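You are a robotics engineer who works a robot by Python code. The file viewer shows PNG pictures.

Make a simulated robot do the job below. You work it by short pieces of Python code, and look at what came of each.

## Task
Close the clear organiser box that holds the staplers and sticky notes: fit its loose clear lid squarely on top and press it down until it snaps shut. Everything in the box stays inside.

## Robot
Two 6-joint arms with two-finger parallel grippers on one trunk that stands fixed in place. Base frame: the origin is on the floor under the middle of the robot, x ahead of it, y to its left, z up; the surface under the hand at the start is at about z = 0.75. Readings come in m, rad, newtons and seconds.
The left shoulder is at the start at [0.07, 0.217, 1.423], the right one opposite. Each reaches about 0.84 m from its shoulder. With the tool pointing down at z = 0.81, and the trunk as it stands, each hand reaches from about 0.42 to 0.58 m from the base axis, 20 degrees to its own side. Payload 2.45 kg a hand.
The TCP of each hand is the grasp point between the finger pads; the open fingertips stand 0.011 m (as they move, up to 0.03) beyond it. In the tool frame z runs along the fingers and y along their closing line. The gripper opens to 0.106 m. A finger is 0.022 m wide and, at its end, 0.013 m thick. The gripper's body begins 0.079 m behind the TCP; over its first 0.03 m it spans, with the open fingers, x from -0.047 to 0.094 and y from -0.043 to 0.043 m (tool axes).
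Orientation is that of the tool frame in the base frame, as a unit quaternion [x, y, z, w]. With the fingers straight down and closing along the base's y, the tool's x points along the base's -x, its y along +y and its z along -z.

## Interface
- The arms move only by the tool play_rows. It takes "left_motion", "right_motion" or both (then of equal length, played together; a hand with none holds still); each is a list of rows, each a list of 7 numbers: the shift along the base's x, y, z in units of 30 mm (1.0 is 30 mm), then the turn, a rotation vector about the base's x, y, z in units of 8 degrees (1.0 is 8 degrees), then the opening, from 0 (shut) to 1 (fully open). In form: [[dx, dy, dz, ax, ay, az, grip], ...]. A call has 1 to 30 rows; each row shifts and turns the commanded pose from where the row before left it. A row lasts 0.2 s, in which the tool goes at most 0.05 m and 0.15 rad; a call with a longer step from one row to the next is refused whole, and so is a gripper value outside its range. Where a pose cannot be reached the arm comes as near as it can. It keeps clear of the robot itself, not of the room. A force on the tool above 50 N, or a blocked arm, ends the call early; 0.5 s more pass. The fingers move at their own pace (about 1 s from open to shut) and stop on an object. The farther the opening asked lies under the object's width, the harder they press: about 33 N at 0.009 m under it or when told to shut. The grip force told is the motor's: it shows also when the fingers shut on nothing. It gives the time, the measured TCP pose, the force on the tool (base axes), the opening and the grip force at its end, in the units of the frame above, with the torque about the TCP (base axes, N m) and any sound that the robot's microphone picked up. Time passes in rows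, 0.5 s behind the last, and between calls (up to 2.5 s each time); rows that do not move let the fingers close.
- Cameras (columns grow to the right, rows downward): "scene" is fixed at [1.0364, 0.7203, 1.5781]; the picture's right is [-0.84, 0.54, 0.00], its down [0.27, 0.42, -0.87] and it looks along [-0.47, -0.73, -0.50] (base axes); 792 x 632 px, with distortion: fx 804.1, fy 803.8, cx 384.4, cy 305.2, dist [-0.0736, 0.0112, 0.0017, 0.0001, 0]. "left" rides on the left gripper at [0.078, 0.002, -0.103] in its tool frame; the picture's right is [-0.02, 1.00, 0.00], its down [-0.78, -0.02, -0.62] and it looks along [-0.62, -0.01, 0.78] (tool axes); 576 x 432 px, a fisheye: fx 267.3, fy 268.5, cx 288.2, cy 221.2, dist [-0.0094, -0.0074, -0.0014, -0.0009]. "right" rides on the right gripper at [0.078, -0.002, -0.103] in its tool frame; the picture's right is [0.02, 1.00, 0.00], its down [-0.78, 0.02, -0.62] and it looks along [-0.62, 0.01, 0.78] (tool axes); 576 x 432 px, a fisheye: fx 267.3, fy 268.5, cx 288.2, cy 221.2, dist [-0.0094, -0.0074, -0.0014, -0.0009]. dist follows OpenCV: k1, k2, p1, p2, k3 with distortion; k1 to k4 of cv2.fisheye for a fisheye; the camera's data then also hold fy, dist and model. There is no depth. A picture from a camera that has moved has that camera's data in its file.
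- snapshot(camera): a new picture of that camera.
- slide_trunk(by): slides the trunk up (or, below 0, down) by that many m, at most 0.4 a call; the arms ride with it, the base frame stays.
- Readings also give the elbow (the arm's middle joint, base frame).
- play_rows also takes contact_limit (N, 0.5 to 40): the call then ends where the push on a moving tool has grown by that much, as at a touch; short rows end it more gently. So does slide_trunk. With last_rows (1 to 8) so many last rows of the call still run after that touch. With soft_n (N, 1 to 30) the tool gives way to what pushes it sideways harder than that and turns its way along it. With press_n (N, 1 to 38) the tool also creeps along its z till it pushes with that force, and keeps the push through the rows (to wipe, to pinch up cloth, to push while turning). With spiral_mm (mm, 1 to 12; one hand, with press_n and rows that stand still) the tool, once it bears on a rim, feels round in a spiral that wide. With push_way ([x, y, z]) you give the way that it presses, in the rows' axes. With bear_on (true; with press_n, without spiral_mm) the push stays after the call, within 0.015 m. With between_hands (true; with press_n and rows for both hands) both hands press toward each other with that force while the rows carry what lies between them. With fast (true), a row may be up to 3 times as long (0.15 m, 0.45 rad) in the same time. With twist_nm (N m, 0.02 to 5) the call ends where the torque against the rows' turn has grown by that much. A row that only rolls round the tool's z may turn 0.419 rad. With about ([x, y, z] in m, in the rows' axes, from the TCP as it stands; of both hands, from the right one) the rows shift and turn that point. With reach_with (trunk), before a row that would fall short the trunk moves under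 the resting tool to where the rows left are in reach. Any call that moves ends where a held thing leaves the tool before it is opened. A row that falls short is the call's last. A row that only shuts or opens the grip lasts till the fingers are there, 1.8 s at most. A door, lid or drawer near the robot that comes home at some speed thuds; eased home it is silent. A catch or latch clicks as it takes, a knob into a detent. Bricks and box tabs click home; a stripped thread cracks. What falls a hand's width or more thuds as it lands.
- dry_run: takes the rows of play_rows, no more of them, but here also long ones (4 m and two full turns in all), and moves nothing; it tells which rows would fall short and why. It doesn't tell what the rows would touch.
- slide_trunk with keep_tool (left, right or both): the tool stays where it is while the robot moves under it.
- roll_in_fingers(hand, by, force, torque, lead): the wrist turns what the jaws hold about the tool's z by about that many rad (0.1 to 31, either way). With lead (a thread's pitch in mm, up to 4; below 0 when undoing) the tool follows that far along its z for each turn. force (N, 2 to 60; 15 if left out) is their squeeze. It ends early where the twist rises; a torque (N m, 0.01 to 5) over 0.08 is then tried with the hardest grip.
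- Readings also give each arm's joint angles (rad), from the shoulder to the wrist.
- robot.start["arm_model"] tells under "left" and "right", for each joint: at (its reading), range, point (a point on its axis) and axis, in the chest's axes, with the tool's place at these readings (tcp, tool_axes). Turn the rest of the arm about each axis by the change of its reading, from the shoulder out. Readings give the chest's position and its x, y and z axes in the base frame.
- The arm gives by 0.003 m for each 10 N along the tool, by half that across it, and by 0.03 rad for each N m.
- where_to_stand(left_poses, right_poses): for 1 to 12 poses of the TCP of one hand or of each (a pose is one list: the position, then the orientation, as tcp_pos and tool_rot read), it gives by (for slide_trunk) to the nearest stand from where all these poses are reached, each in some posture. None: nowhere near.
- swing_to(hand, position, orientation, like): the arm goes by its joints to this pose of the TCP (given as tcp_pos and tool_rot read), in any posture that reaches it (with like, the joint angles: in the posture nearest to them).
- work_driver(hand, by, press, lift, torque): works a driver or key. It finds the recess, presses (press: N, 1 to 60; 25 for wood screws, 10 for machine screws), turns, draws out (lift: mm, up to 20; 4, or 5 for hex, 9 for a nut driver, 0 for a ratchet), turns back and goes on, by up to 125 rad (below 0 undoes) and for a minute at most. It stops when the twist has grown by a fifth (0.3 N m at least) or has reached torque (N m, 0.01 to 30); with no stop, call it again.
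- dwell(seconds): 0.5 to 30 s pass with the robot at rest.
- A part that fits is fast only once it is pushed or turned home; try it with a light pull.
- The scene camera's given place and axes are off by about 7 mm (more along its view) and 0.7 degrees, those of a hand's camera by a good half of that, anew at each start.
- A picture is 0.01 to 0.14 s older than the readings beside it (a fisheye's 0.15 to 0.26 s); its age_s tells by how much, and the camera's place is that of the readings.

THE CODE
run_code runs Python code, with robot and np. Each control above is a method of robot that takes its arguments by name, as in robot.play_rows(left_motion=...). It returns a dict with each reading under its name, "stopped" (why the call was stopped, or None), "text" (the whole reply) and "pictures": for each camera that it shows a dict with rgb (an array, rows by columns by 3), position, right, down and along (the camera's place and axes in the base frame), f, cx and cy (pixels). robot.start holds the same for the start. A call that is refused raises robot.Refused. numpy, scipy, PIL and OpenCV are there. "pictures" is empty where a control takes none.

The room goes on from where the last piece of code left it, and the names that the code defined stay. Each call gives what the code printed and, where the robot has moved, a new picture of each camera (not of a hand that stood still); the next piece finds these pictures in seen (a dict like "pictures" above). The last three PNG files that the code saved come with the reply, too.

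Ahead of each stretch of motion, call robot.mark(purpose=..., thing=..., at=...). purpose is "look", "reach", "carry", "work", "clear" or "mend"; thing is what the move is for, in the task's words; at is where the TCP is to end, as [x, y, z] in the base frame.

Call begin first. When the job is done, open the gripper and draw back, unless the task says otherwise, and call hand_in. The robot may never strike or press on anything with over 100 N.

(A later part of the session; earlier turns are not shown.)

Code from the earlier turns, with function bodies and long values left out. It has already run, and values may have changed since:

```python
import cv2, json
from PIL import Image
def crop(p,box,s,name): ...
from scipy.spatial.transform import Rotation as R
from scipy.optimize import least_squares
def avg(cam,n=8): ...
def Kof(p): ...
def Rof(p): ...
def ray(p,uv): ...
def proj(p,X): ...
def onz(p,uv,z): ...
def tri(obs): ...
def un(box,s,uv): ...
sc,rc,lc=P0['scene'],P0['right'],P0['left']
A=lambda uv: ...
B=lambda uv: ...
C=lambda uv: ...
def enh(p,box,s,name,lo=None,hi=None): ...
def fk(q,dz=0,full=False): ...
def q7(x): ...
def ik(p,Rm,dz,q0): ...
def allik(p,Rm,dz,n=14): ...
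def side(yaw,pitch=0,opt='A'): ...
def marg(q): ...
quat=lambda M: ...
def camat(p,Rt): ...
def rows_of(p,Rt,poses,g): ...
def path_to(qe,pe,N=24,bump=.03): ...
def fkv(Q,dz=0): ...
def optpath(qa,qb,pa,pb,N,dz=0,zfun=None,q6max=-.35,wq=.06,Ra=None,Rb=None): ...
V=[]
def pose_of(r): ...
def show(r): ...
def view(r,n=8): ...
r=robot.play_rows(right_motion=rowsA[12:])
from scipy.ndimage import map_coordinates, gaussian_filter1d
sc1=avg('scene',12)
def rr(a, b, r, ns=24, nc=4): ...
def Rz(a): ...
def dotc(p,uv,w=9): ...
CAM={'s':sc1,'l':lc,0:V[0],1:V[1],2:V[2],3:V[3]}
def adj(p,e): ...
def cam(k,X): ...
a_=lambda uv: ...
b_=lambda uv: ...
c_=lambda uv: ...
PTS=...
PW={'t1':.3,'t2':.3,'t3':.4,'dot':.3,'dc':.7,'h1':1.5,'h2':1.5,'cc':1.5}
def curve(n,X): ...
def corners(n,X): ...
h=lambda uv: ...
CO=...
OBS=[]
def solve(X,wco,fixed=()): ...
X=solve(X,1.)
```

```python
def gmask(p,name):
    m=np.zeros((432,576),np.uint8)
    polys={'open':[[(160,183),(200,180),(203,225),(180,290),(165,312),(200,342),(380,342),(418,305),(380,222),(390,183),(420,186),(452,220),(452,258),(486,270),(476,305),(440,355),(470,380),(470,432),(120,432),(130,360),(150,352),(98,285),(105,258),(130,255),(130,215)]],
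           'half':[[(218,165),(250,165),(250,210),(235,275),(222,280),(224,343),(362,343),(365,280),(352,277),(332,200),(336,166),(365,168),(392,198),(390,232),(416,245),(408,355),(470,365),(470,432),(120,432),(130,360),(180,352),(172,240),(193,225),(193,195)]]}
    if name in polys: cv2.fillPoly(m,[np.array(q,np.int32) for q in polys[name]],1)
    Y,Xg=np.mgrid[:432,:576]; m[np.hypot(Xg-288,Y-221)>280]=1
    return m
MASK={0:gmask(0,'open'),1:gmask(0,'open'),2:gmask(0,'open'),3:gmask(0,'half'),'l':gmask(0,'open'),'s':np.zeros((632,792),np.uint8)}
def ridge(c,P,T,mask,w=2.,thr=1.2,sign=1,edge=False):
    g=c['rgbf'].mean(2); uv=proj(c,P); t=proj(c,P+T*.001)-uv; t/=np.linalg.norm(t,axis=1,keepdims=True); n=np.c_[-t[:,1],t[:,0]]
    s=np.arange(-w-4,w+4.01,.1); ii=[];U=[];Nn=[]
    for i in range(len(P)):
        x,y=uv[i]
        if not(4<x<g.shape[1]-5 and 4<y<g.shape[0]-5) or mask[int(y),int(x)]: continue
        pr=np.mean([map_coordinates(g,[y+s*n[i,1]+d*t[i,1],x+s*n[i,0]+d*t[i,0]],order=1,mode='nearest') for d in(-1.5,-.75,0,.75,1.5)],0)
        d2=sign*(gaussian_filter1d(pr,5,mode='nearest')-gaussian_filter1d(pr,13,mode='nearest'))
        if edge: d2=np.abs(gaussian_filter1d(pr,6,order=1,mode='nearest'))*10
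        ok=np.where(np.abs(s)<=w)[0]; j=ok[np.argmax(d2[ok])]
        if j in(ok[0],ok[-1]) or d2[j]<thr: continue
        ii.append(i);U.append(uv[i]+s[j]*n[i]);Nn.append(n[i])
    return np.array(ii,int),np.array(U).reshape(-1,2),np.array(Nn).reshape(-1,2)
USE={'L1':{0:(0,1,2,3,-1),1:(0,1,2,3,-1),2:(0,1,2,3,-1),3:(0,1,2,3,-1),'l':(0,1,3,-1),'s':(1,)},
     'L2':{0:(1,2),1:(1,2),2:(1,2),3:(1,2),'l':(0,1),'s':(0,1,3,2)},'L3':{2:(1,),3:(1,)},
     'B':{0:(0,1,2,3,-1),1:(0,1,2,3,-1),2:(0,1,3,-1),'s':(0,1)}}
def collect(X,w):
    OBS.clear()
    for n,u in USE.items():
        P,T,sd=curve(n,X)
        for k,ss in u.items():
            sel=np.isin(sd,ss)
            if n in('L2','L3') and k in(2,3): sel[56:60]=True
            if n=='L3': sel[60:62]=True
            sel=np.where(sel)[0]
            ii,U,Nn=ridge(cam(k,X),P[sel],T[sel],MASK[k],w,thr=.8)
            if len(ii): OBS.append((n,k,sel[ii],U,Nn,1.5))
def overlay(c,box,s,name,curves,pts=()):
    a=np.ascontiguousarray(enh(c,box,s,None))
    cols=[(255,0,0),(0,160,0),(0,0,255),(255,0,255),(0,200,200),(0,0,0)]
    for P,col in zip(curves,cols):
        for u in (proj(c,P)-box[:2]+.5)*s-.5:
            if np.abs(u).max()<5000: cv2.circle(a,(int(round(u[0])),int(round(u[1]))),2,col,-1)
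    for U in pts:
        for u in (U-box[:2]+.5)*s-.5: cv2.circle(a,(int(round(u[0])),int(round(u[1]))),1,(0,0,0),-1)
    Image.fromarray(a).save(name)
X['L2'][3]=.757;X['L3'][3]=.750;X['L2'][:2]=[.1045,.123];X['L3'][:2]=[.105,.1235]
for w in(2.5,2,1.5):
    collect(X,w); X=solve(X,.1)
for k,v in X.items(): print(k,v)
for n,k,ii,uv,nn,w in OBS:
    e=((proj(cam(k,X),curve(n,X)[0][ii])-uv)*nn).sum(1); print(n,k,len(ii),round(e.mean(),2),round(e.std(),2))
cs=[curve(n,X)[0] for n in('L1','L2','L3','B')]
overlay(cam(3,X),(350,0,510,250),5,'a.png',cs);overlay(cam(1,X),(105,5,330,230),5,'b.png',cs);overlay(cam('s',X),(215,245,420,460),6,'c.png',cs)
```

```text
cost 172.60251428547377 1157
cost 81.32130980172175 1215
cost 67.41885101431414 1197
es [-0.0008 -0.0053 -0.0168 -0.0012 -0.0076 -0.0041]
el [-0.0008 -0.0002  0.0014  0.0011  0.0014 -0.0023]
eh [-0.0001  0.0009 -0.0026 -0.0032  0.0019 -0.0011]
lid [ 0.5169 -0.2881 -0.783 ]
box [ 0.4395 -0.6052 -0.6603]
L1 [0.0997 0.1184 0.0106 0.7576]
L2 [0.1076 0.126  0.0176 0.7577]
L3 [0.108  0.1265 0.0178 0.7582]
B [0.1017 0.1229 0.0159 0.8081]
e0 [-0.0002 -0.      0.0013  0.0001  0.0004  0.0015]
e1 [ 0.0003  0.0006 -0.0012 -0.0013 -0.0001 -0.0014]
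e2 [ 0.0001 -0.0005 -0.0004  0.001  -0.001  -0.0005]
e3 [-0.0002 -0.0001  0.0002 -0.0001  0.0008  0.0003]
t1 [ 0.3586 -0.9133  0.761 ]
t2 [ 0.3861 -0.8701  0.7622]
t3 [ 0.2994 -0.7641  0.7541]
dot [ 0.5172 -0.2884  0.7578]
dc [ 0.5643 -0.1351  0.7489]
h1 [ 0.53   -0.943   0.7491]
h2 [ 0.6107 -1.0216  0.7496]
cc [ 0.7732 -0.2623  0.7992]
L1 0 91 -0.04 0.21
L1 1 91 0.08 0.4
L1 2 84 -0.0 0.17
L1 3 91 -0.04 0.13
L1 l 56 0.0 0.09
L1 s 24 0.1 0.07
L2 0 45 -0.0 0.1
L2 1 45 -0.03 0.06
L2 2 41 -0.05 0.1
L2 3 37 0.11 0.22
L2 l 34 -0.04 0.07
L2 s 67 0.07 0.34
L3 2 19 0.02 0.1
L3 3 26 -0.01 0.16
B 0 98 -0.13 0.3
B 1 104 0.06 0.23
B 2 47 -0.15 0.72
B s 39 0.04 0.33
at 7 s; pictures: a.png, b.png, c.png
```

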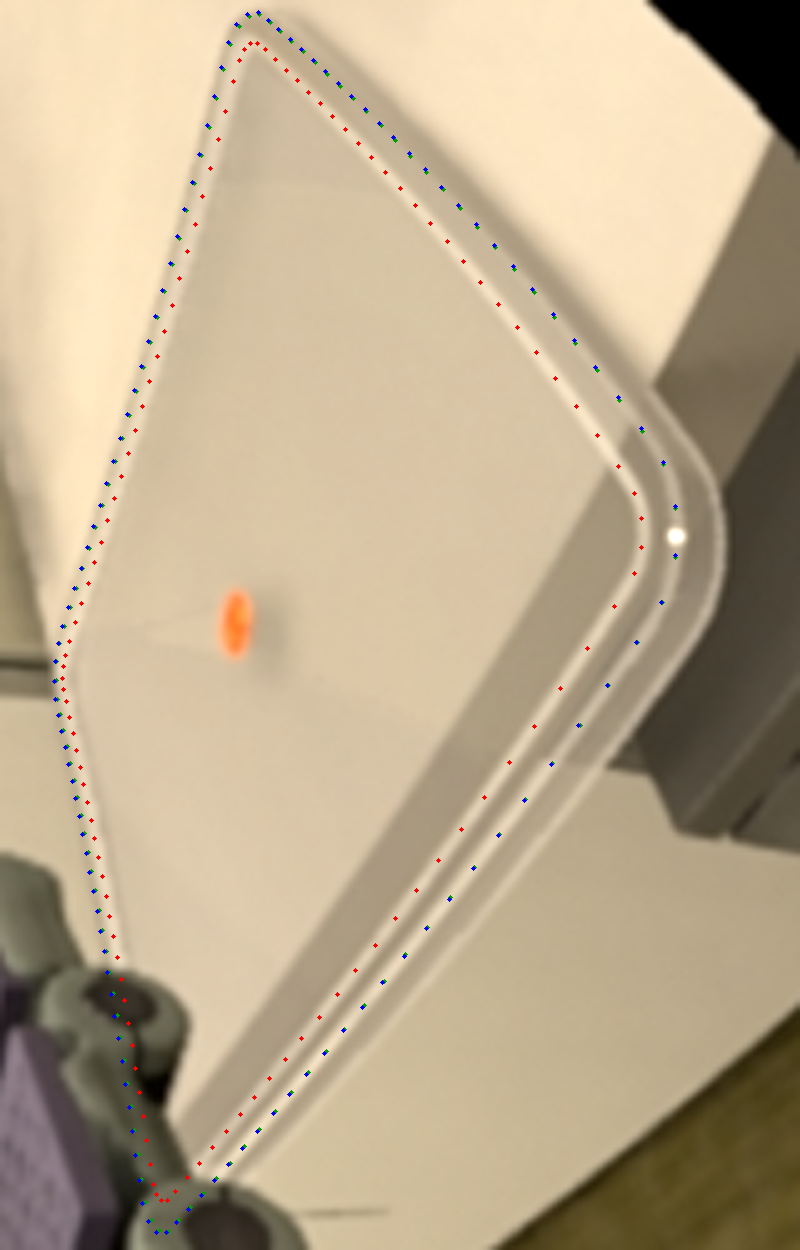

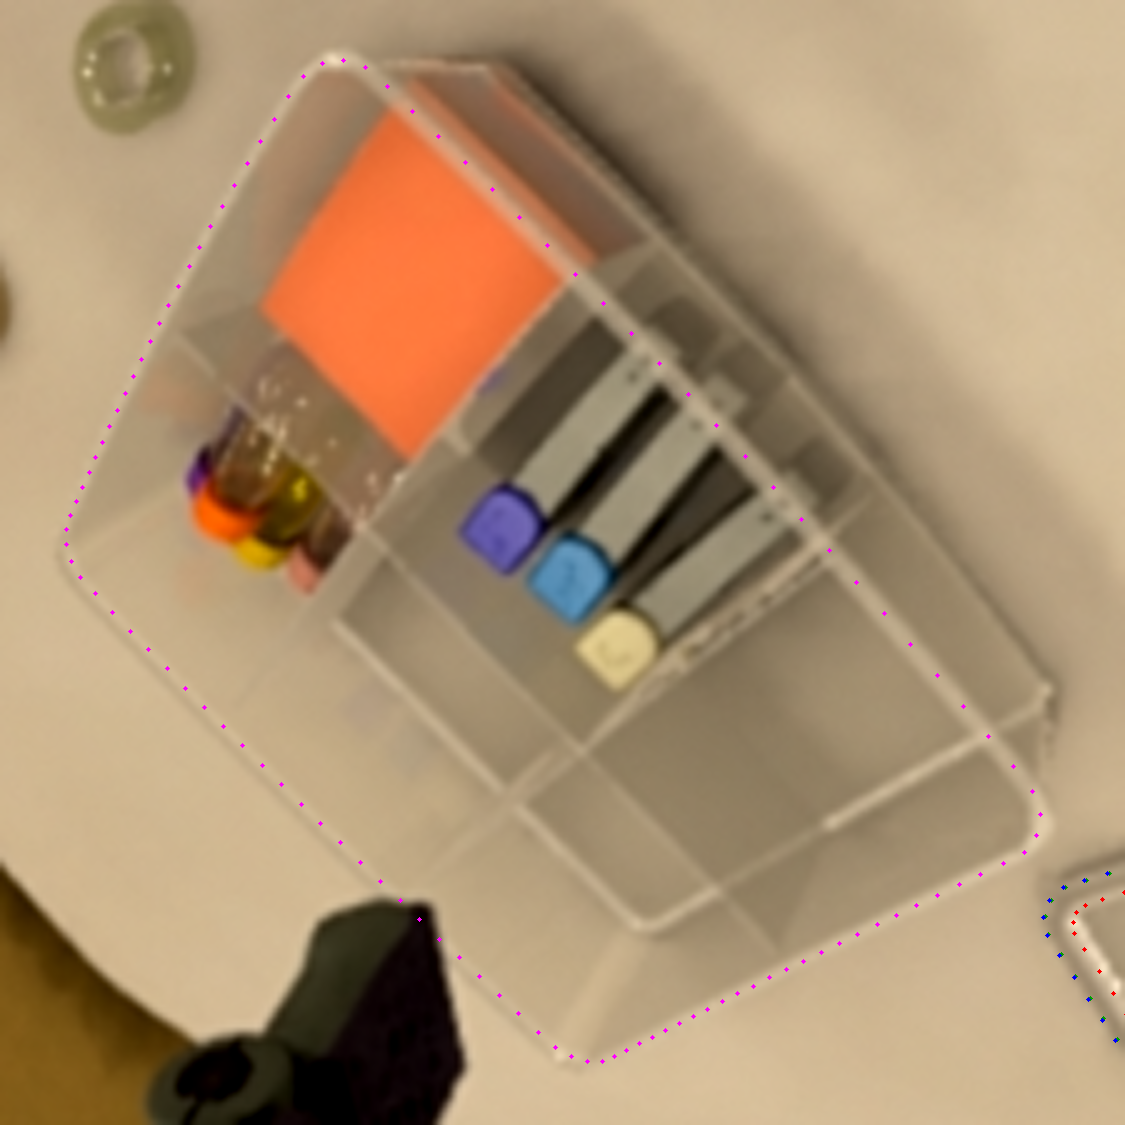

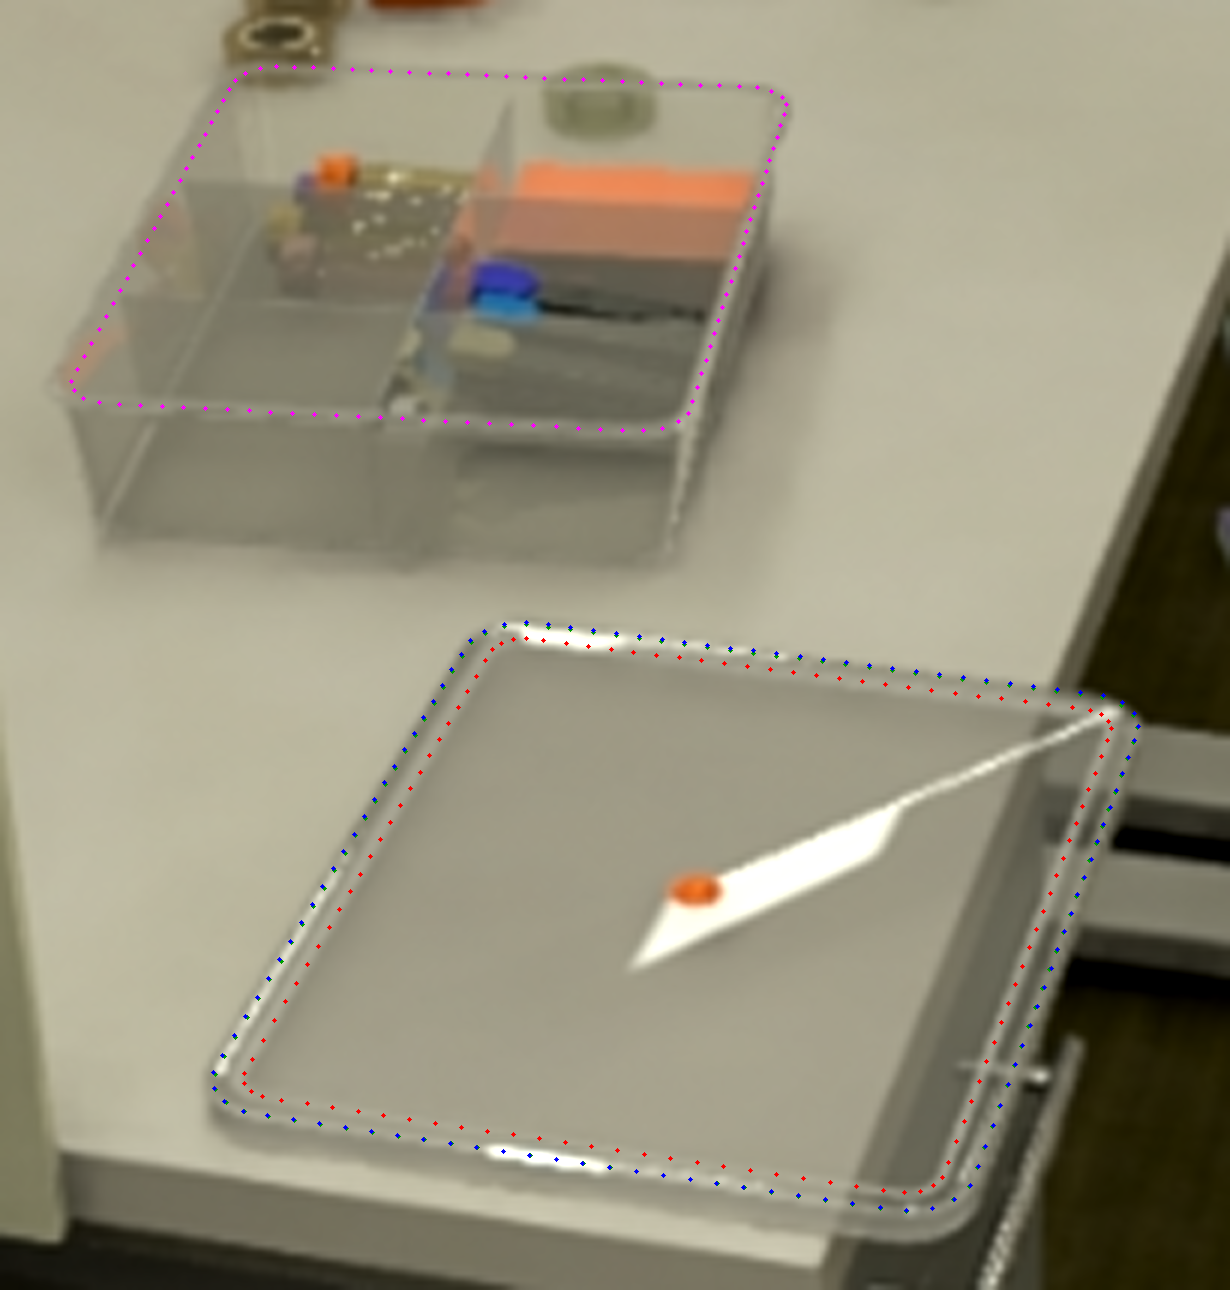

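```python
X['L3']=np.array([.108,.1265,.018,.749])
collect(X,2); X=solve(X,.1); print(X['L3'],X['L2'],X['L1'],X['B'],X['box'])
def rect(c,ps,z,us,vs,Rm=None):
    U,Vv=np.meshgrid(us,vs,indexing='ij'); Rm=Rz(ps[2]) if Rm is None else Rm
    P=np.c_[U.ravel(),Vv.ravel(),np.zeros(U.size)]@Rm.T+[ps[0],ps[1],z]; uv=proj(c,P)
    return np.stack([map_coordinates(c['rgbf'][...,j],[uv[:,1],uv[:,0]],order=3,mode='nearest').reshape(U.shape) for j in range(3)],-1)
def strips(cs,ps,z,a,b,name):
    rows=[]; d=np.arange(-.016,.01601,.00025)
    for sd in('near','far','left','right'):
        row=[]
        for c in cs:
            if sd in('near','far'): im=rect(c,ps,z,(a+d)*(1 if sd=='far' else -1),np.linspace(-.135,.135,200)).transpose(1,0,2)
            else: im=rect(c,ps,z,np.linspace(-.115,.115,200),(b+d)*(1 if sd=='left' else -1))
            l,hh=np.percentile(im[50:150],[3,99]); im=np.clip((im-l)/(hh-l+1e-6)*255,0,255).astype(np.uint8); im=cv2.resize(im,None,fx=2,fy=1.5)
            for k in range(-15,16): cv2.line(im,(129+k*8,0),(129+k*8,25 if k==0 else 12 if k%5==0 else 5),(255,0,0),1)
            im[::10,129]=(255,0,0); im[:,-2:]=0; im[-2:]=0
            row.append(im)
        rows.append(np.hstack(row))
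    Image.fromarray(np.vstack(rows)).save(name)
strips([cam(k,X) for k in(0,1,2,'s')],X['box'],.808,.103,.122,'a.png')
```

```text
cost 92.25043255586708 1224
[0.1084 0.1269 0.019  0.7496] [0.1076 0.1261 0.0175 0.7579] [0.0996 0.1184 0.0105 0.7576] [0.1017 0.1228 0.0158 0.8082] [ 0.4393 -0.6052 -0.6605]
at 7 s; pictures: a.png
```

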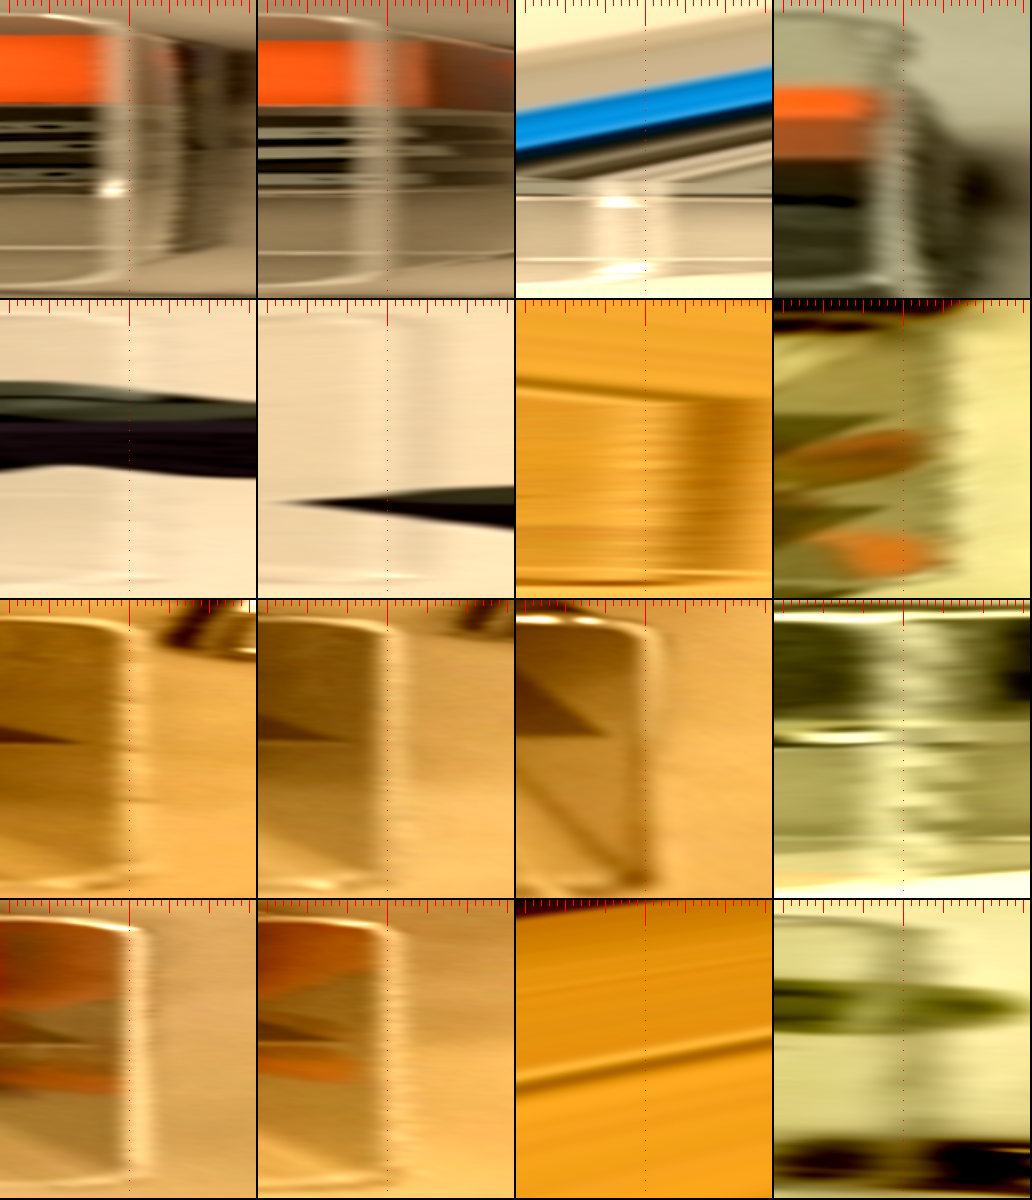

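```python
r=robot.slide_trunk(by=-.13); show(r); view(r); print(r['left_tcp_pos'])
CAM[4]=V[4]; X['e4']=np.zeros(6); MASK[4]=MASK[3]
overlay(cam(4,X),(170,0,410,300),4,'a.png',[curve(n,X)[0] for n in('L2','L3')])
enh(V[4],(230,0,350,300),4,'b.png');
```

```text
{'stopped': None, 'clock': 8.8, 'right_tcp_pos': [0.3405, -0.2311, 0.7555], 'right_tool_rot': [-0.406, 0.579, -0.578, 0.406], 'right_wrist_force': [-1.3, 0.1, -0.2], 'right_torque': [0.0, 0.06, 0.0], 'right_grip_width': 0.0526, 'right_grasp_force': 0.0, 'right_joint angles': [-0.518, -0.136, 0.0, 1.211, -2.794, -0.944, 1.239], 'right_elbow': [-0.049, -0.1774, 1.0231], 'chest position': [0.0019, -0.0012, 1.2921]}
[0.5323, 0.2169, 0.8328]
at 9 s; pictures: scene, right, left, a.png, b.png
```

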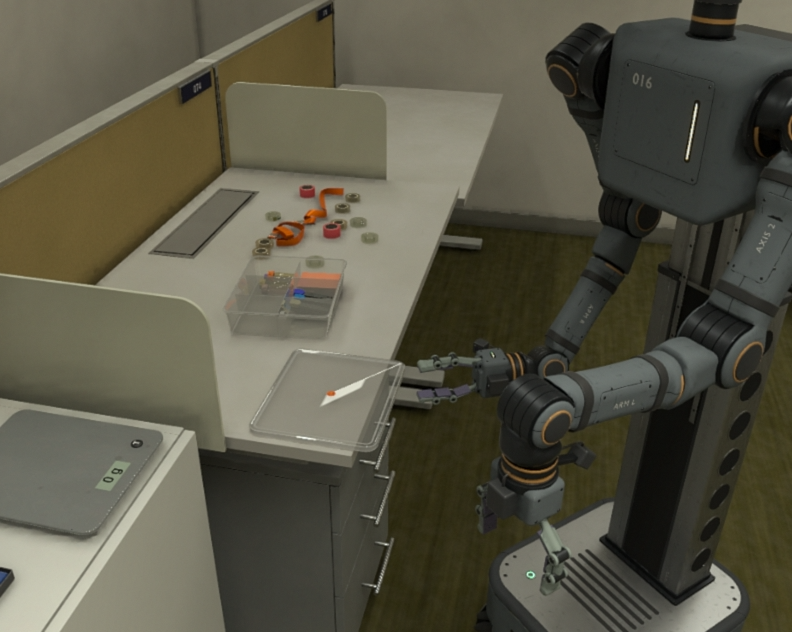

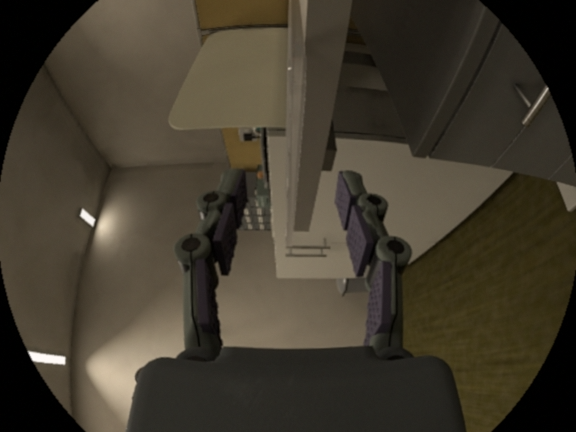

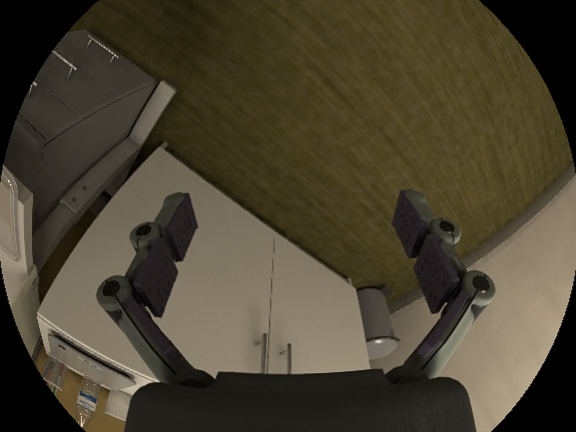

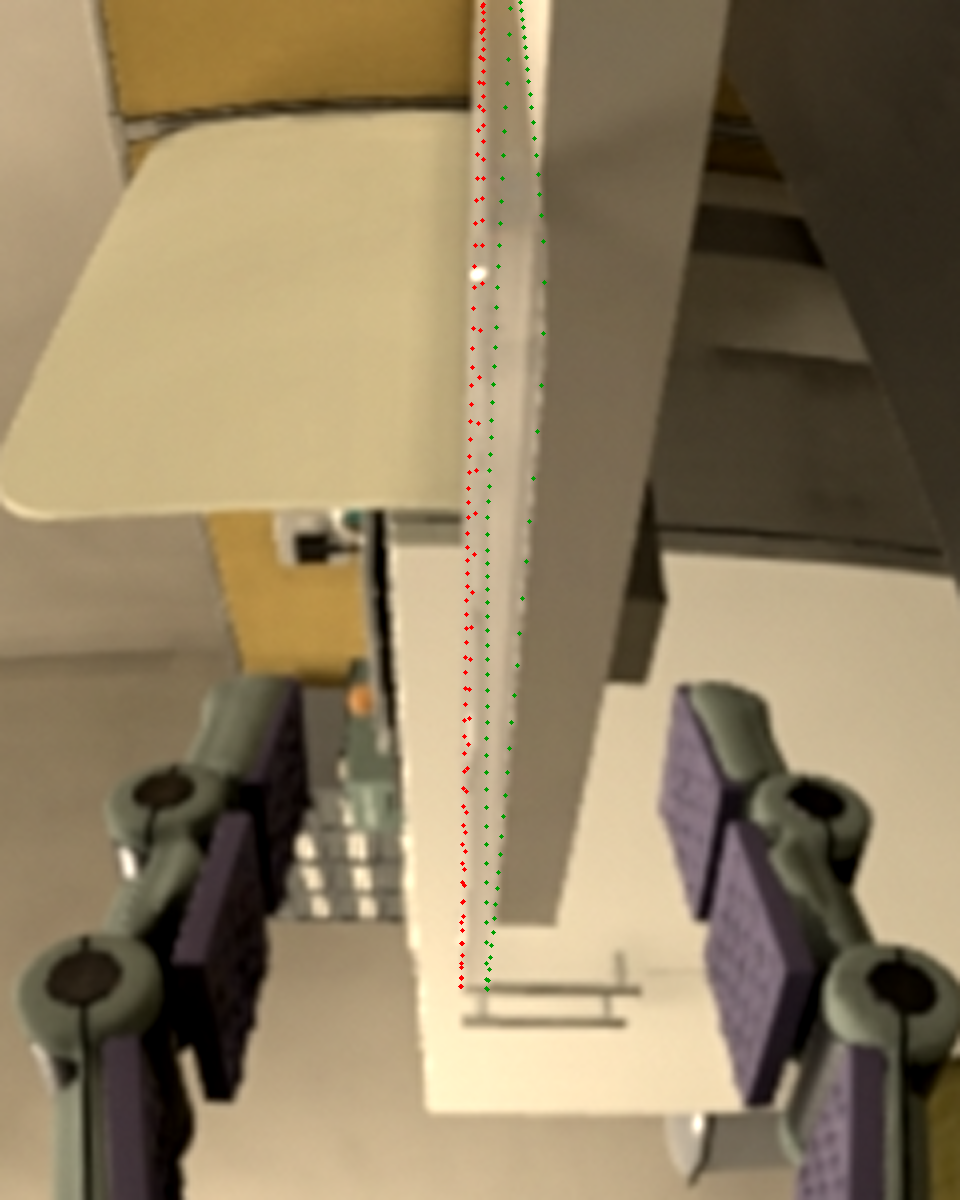

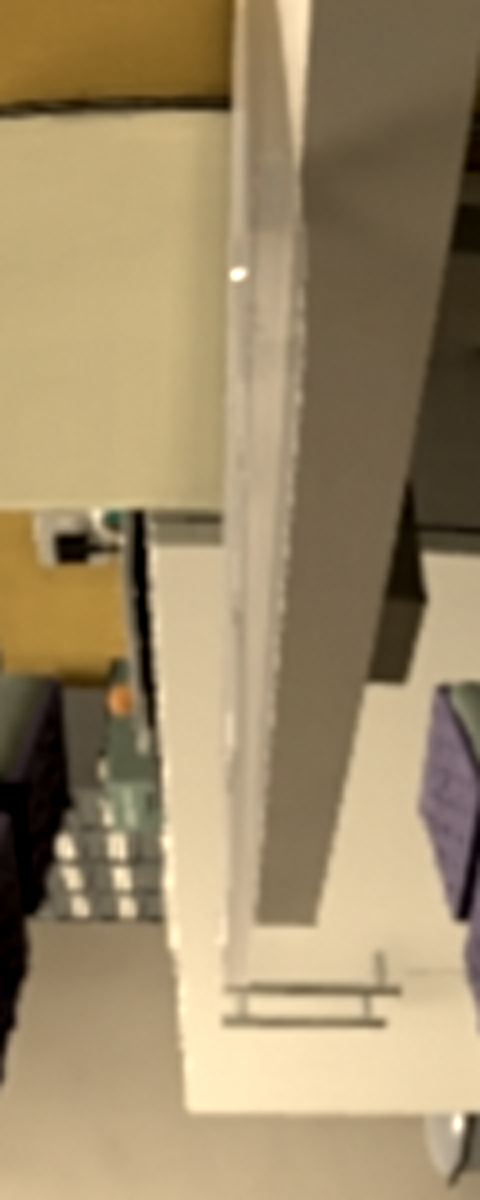

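```python
c=cam(4,X); p,Rt=pose_of(r); o=Rt.T@(c['position']-p); print('cam in tool',o)
for uv,y in(((677,690),1),((660,805),1),((725,790),1),((700,918),1),((303,683),-1),((308,803),-1)):
    d=Rt.T@ray(c,un((170,0),4,uv))[0]; print(o+d*(y*.0263-o[1])/d[1], o+d*((.011 if uv[1]<800 else -.011)-o[0])/d[0])
Rl=Rz(X['lid'][2]); cl=np.r_[X['lid'][:2],.754]
print('desk edge u',[(onz(cam(k,X),[uv],.7492)[0]-cl)@Rl for k,uv in((0,C((595,175))),(0,C((865,655))),(3,un((430,40),9,(455,335))),(2,un((440,125),11,(288,172))))])
```

```text
cam in tool [ 0.0794 -0.004  -0.1065]
[0.0103 0.0263 0.0252] [0.011  0.026  0.0238]
[-0.0095  0.0263  0.0256] [-0.011   0.0268  0.0278]
[ 0.0143  0.0263 -0.0064] [ 0.011   0.0278 -0.0013]
[-0.0047  0.0263 -0.0064] [-0.011   0.0286  0.0011]
[ 0.0093 -0.0263  0.0266] [ 0.011  -0.0257  0.0233]
[-0.009  -0.0263  0.0235] [-0.011  -0.0268  0.0264]
desk edge u [array([-0.0745, -0.1279, -0.0048]), array([-0.0754,  0.1239, -0.0048]), array([-0.0743, -0.1282, -0.0048]), array([-0.0744, -0.1274, -0.0048])]
at 9 s; pictures: none, as the robot has not moved
```

```python
def seg(pa,Ra,pb,Rb,n,ease=True):
    f=np.arange(1,n+1)/n
    if ease: f=.5*f+.5*(1-np.cos(np.pi*f))/2
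    rv=R.from_matrix(Rb@Ra.T).as_rotvec()
    return [(pa+(pb-pa)*t,R.from_rotvec(rv*t).as_matrix()@Ra) for t in f]
pg=p+.05*Rt[:,2]; pg[2]=.7547
rows=rows_of(p,Rt,seg(p,Rt,pg,Rt,5),np.linspace(.46,.28,5))
print(robot.dry_run(right_motion=rows)['text'],(pg-cl)@Rl)
robot.mark(purpose='reach',thing='clear lid',at=[float(v) for v in pg])
r=robot.play_rows(right_motion=rows+[[0,0,0,0,0,0,.28],[0,0,0,0,0,0,0]]); show(r); view(r)
CAM[5]=V[5]; X['e5']=np.zeros(6); rg=r
sc2=avg('scene')
overlay(cam(5,X),(170,0,410,350),3,'a.png',[curve(n,X)[0] for n in('L2','L3')])
overlay(adj(sc2,X['es']),(235,330,455,465),6,'b.png',[curve(n,X)[0] for n in('L2',)])
```

```text
every row is in reach [-0.1199 -0.0628  0.0007]
{'stopped': None, 'clock': 11.2, 'right_tcp_pos': [0.3865, -0.2478, 0.7558], 'right_tool_rot': [0.406, -0.578, 0.579, -0.407], 'right_wrist_force': [-0.3, -0.9, 0.3], 'right_mean force': [0.28, -0.12, -0.11], 'right_torque': [-0.08, -0.07, 0.03], 'right_grip_width': 0.0094, 'right_grasp_force': 33.0, 'right_joint angles': [-0.408, -0.094, 0.0, 1.166, -2.74, -0.885, 1.215], 'right_elbow': [-0.0167, -0.1887, 1.0111], "right joints allow a turn about the tool's z of": [1.745, -4.189], 'chest position': [0.0023, -0.0013, 1.2921]}
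at 11 s; pictures: scene, right, a.png, b.png
```

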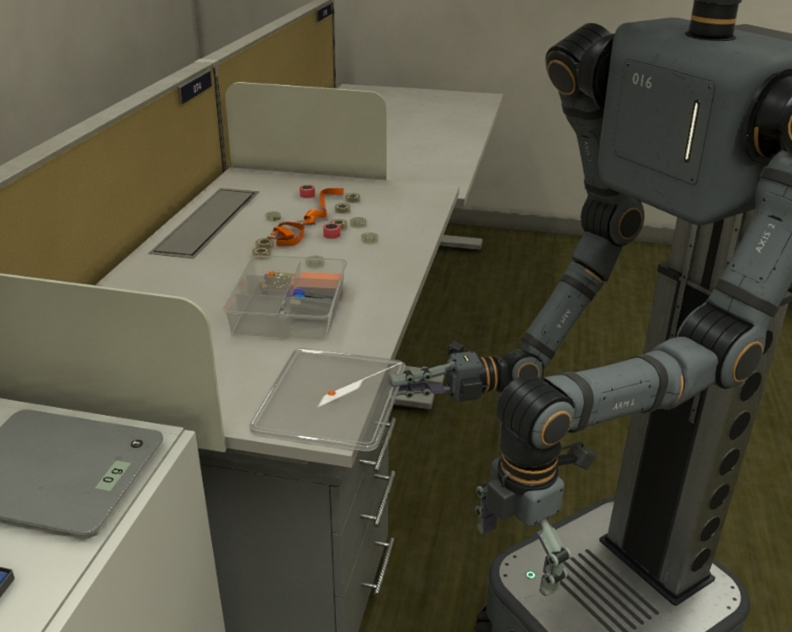

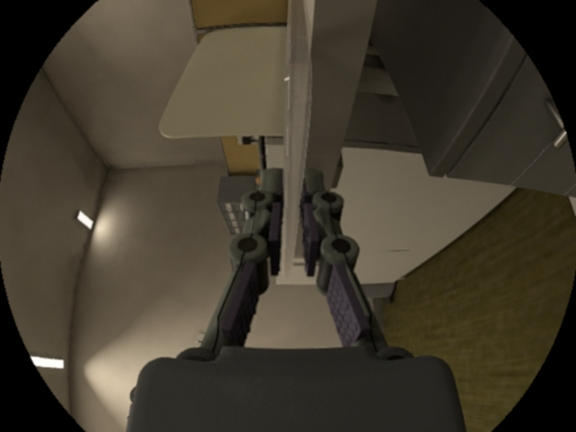

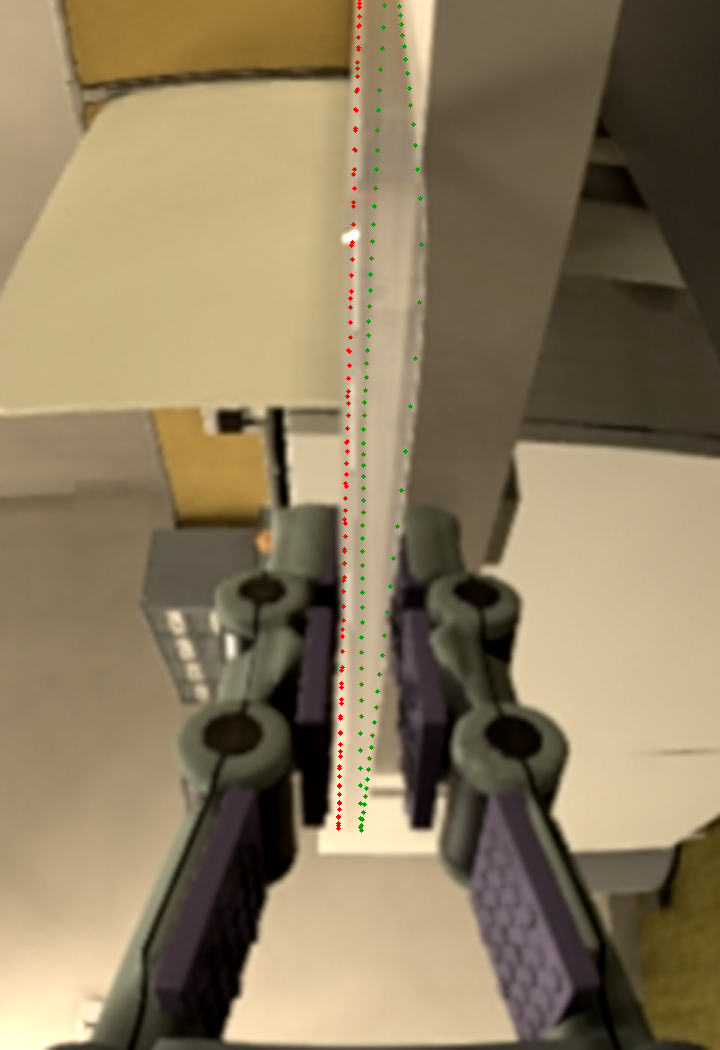

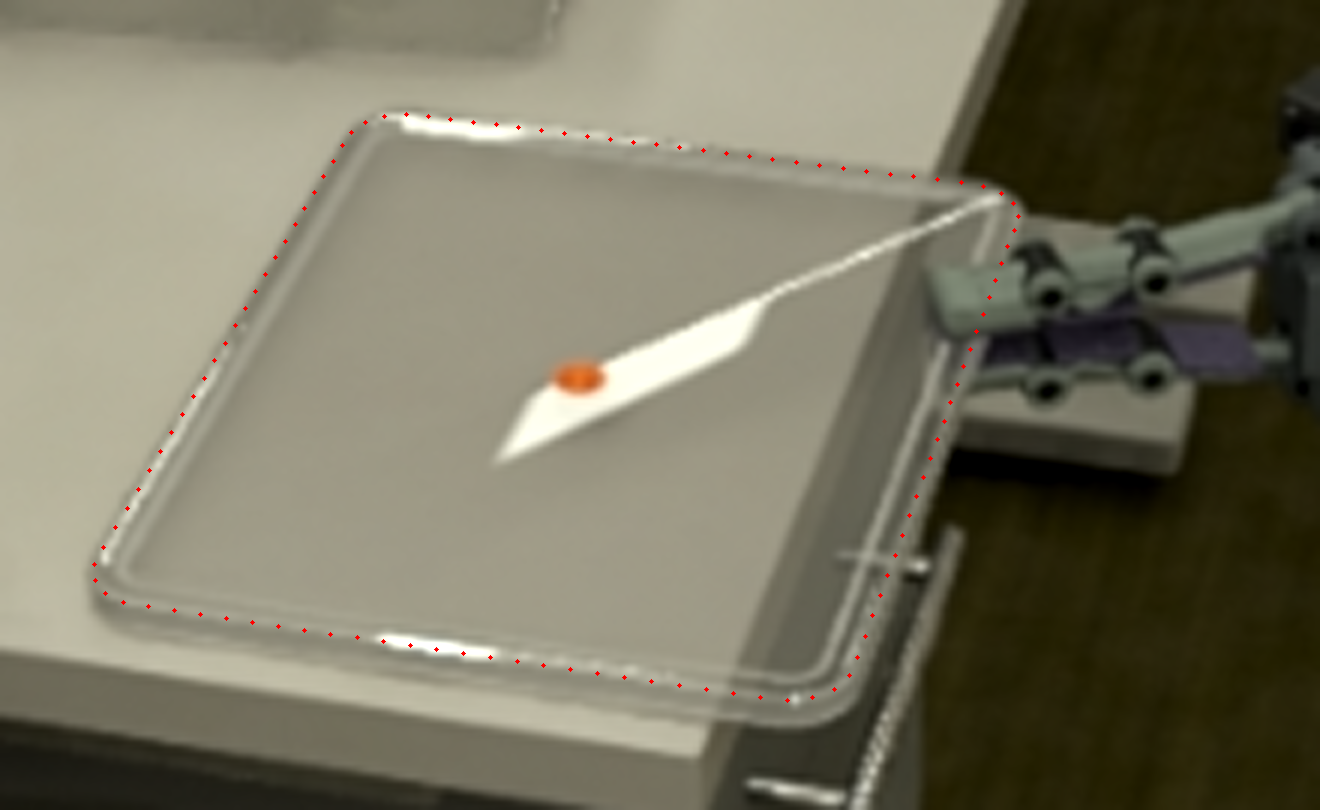

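```python
p,Rt=pose_of(r)
rows=rows_of(p,Rt,seg(p,Rt,p+[0,-.012,.085],Rt,7),0)
print(robot.dry_run(right_motion=rows)['text'])
robot.mark(purpose='carry',thing='clear lid',at=[.308,-.583,.83])
r=robot.play_rows(right_motion=rows); show(r); view(r)
CAM[6]=V[6]; X['e6']=np.zeros(6)
sc3=avg('scene')
# lid in the camera frame at the grasp
c5=cam(5,X); LRc=Rof(c5).T@Rl; Lpc=Rof(c5).T@(np.r_[X['lid'][:2],.7579]-c5['position'])
def lidcurves(pc,Rm):
    return [ (rr(*X[n][:3])[0]+[0,0,X[n][3]-.7579])@Rm.T+pc for n in('L2','L3','L1')]
def lid_from_cam(c): return c['position']+Rof(c)@Lpc,Rof(c)@LRc
c=cam(6,X); pc,Rm=lid_from_cam(c)
overlay(c,(170,0,410,350),3,'a.png',lidcurves(pc,Rm)[:2])
overlay(adj(sc3,X['es']),(215,270,455,430),5,'b.png',lidcurves(pc,Rm)[:1]+[pc])
```

```text
every row is in reach
{'stopped': None, 'clock': 13.1, 'right_tcp_pos': [0.3855, -0.2599, 0.8403], 'right_tool_rot': [-0.407, 0.58, -0.578, 0.404], 'right_wrist_force': [0.4, 0.6, 0.2], 'right_torque': [0.02, 0.11, 0.01], 'right_grip_width': 0.0088, 'right_grasp_force': 33.0, 'right_joint angles': [-0.621, -0.099, 0.0, 1.641, -2.642, -0.635, 1.073], 'right_elbow': [-0.0773, -0.1867, 1.0334], "right joints allow a turn about the tool's z of": [1.92, -4.014], 'chest position': [0.0022, -0.0014, 1.2921]}
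at 13 s; pictures: scene, right, a.png, b.png
```

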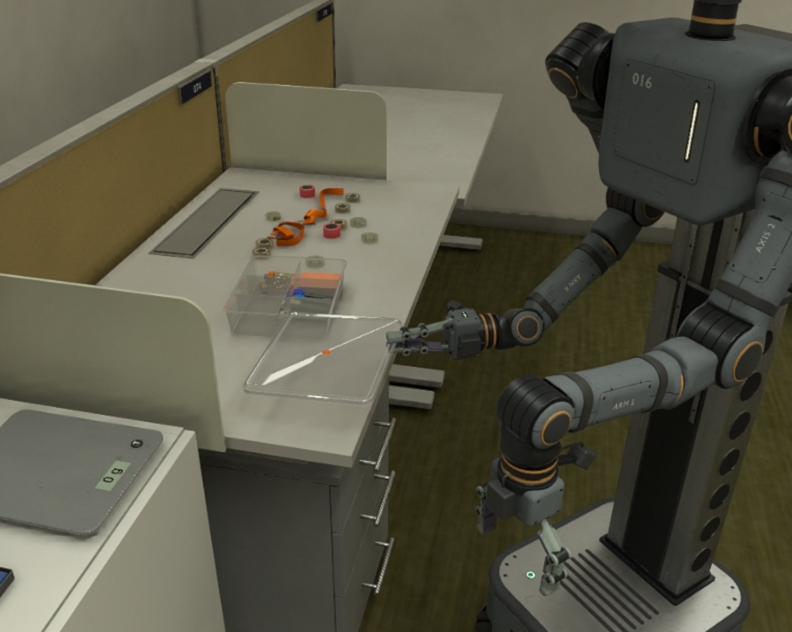

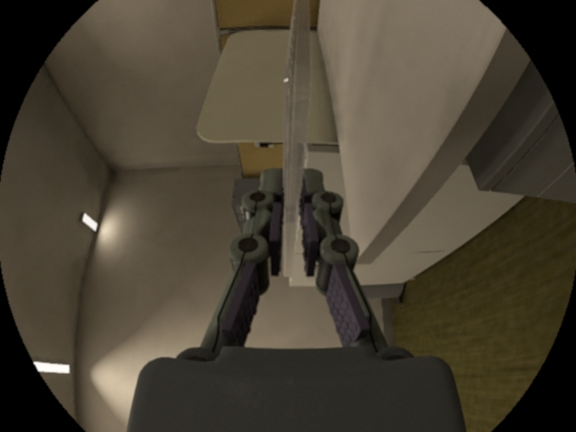

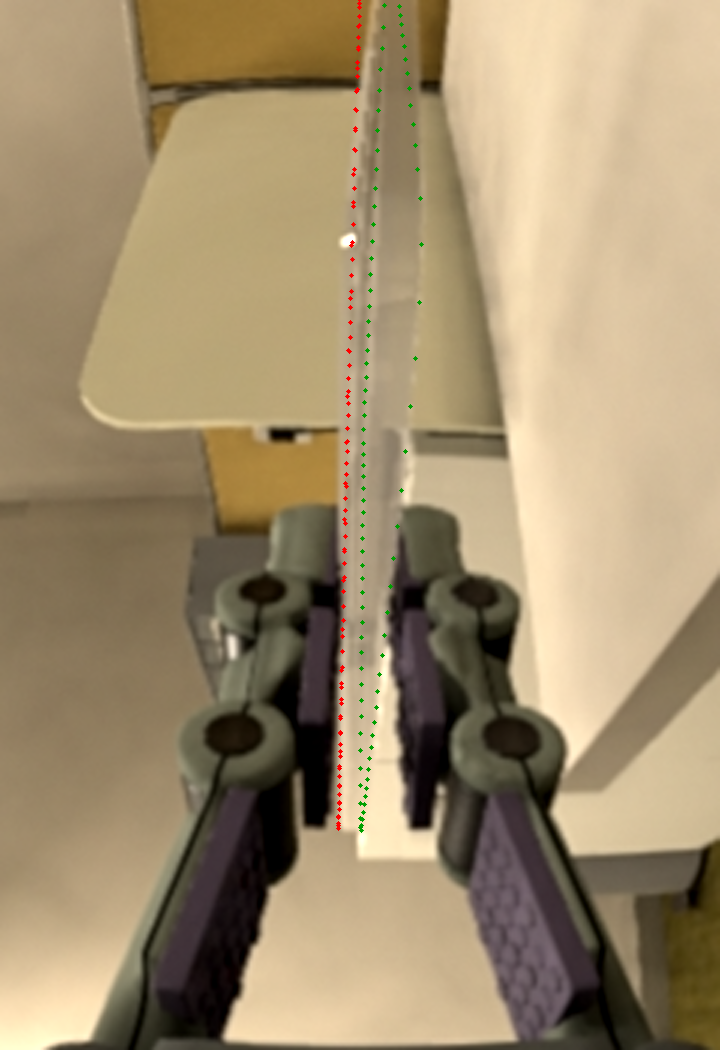

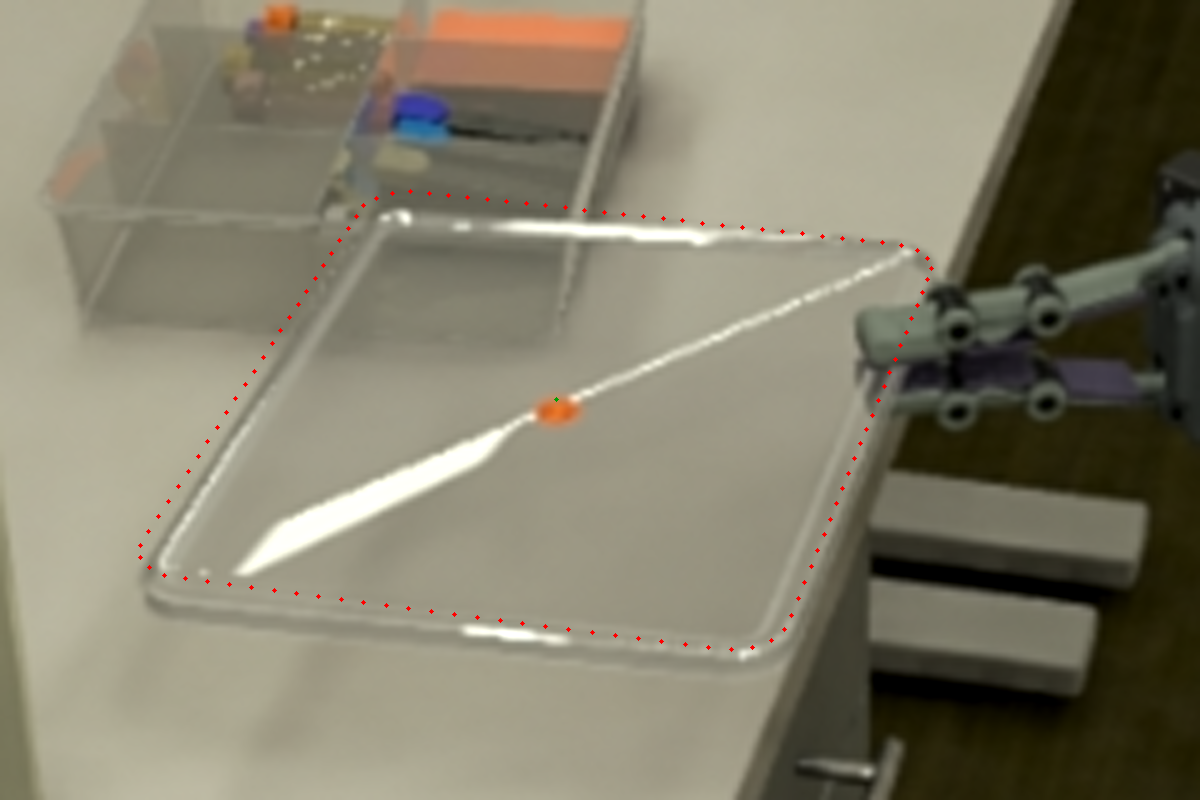

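```python
PIV=np.array([-.107,-.057,-.004])
def lid_pose(c,d):
    pc,Rm=lid_from_cam(c); dR=R.from_rotvec(d[3:]).as_matrix()
    return pc+Rm@(PIV-dR@PIV+d[:3]),Rm@dR
def lid_obs(cs,pc,Rm,w=1.5,use=(('L2',(0,1)),('L1',(1,3)))):
    out=[]
    for n,ss in use:
        P,T,sd=rr(*X[n][:3]); P=P+[0,0,X[n][3]-.7579]; sel=np.where(np.isin(sd,ss)&~((P[:,0]<-.08)&(P[:,1]<-.0)&(P[:,1]>-.115)))[0]
        ii,U,Nn=ridge(cs,P[sel]@Rm.T+pc,T[sel]@Rm.T,MASK['s'],w,thr=.8); out.append((P[sel[ii]],U,Nn,n,sd[sel[ii]]))
    return out
def fit_inhand(c,simg,d0,verbose=True):
    cs=adj(simg,X['es']); d=np.array(d0,float); du=dotc(simg,proj(cs,lid_pose(c,d)[0])[0],7)
    for w in(2,1.5):
        ob=lid_obs(cs,*lid_pose(c,d),w)
        def res(d):
            pc,Rm=lid_pose(c,d)
            return np.concatenate([((proj(cs,P@Rm.T+pc)-U)*Nn).sum(1) for P,U,Nn,_,_ in ob]+[(proj(cs,pc)[0]-du)/.3,d/[.001,.001,.001,.02,.1,.005]])
        d=least_squares(res,d,loss='soft_l1',x_scale=.003).x
    pc,Rm=lid_pose(c,d)
    if verbose: print('d',d[:3]*1e3,np.degrees(d[3:]),'dot res',proj(cs,pc)[0]-du,[(n,int(k),round(float(((proj(cs,P@Rm.T+pc)-U)*Nn).sum(1)[sd==k].mean()),2)) for P,U,Nn,n,sd in ob for k in set(sd)])
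    return d
d5=fit_inhand(cam(5,X),sc2,np.zeros(6))
d6=fit_inhand(cam(6,X),sc3,[0,0,0,-.005,.047,0])
pc,Rm=lid_pose(cam(6,X),d6); print(pc,R.from_matrix(Rm).as_euler('ZYX',degrees=True),lidcurves(pc,Rm)[1][:,2].min())
overlay(cam(6,X),(230,0,350,300),4,'a.png',lidcurves(pc,Rm)[:2])
overlay(adj(sc3,X['es']),(215,270,455,430),5,'b.png',lidcurves(pc,Rm)[:1]+[pc])
```

```text
d [-0.1976 -0.2362  0.3583] [ 0.1033 -0.2851  0.1294] dot res [0.2872 0.1463] [('L2', 0, 0.02), ('L2', 1, -0.21), ('L1', 1, -0.01), ('L1', 3, 0.02)]
d [-0.4503  0.2691 -0.3372] [-0.3428  1.9063  0.1985] dot res [ 0.0138 -0.0746] [('L2', 0, 0.0), ('L2', 1, -0.01), ('L1', 1, -0.17), ('L1', 3, -0.18)]
[ 0.5169 -0.3     0.8376] [-44.6632   2.2033  -0.3074] 0.8245276281250636
at 13 s; pictures: a.png, b.png
```

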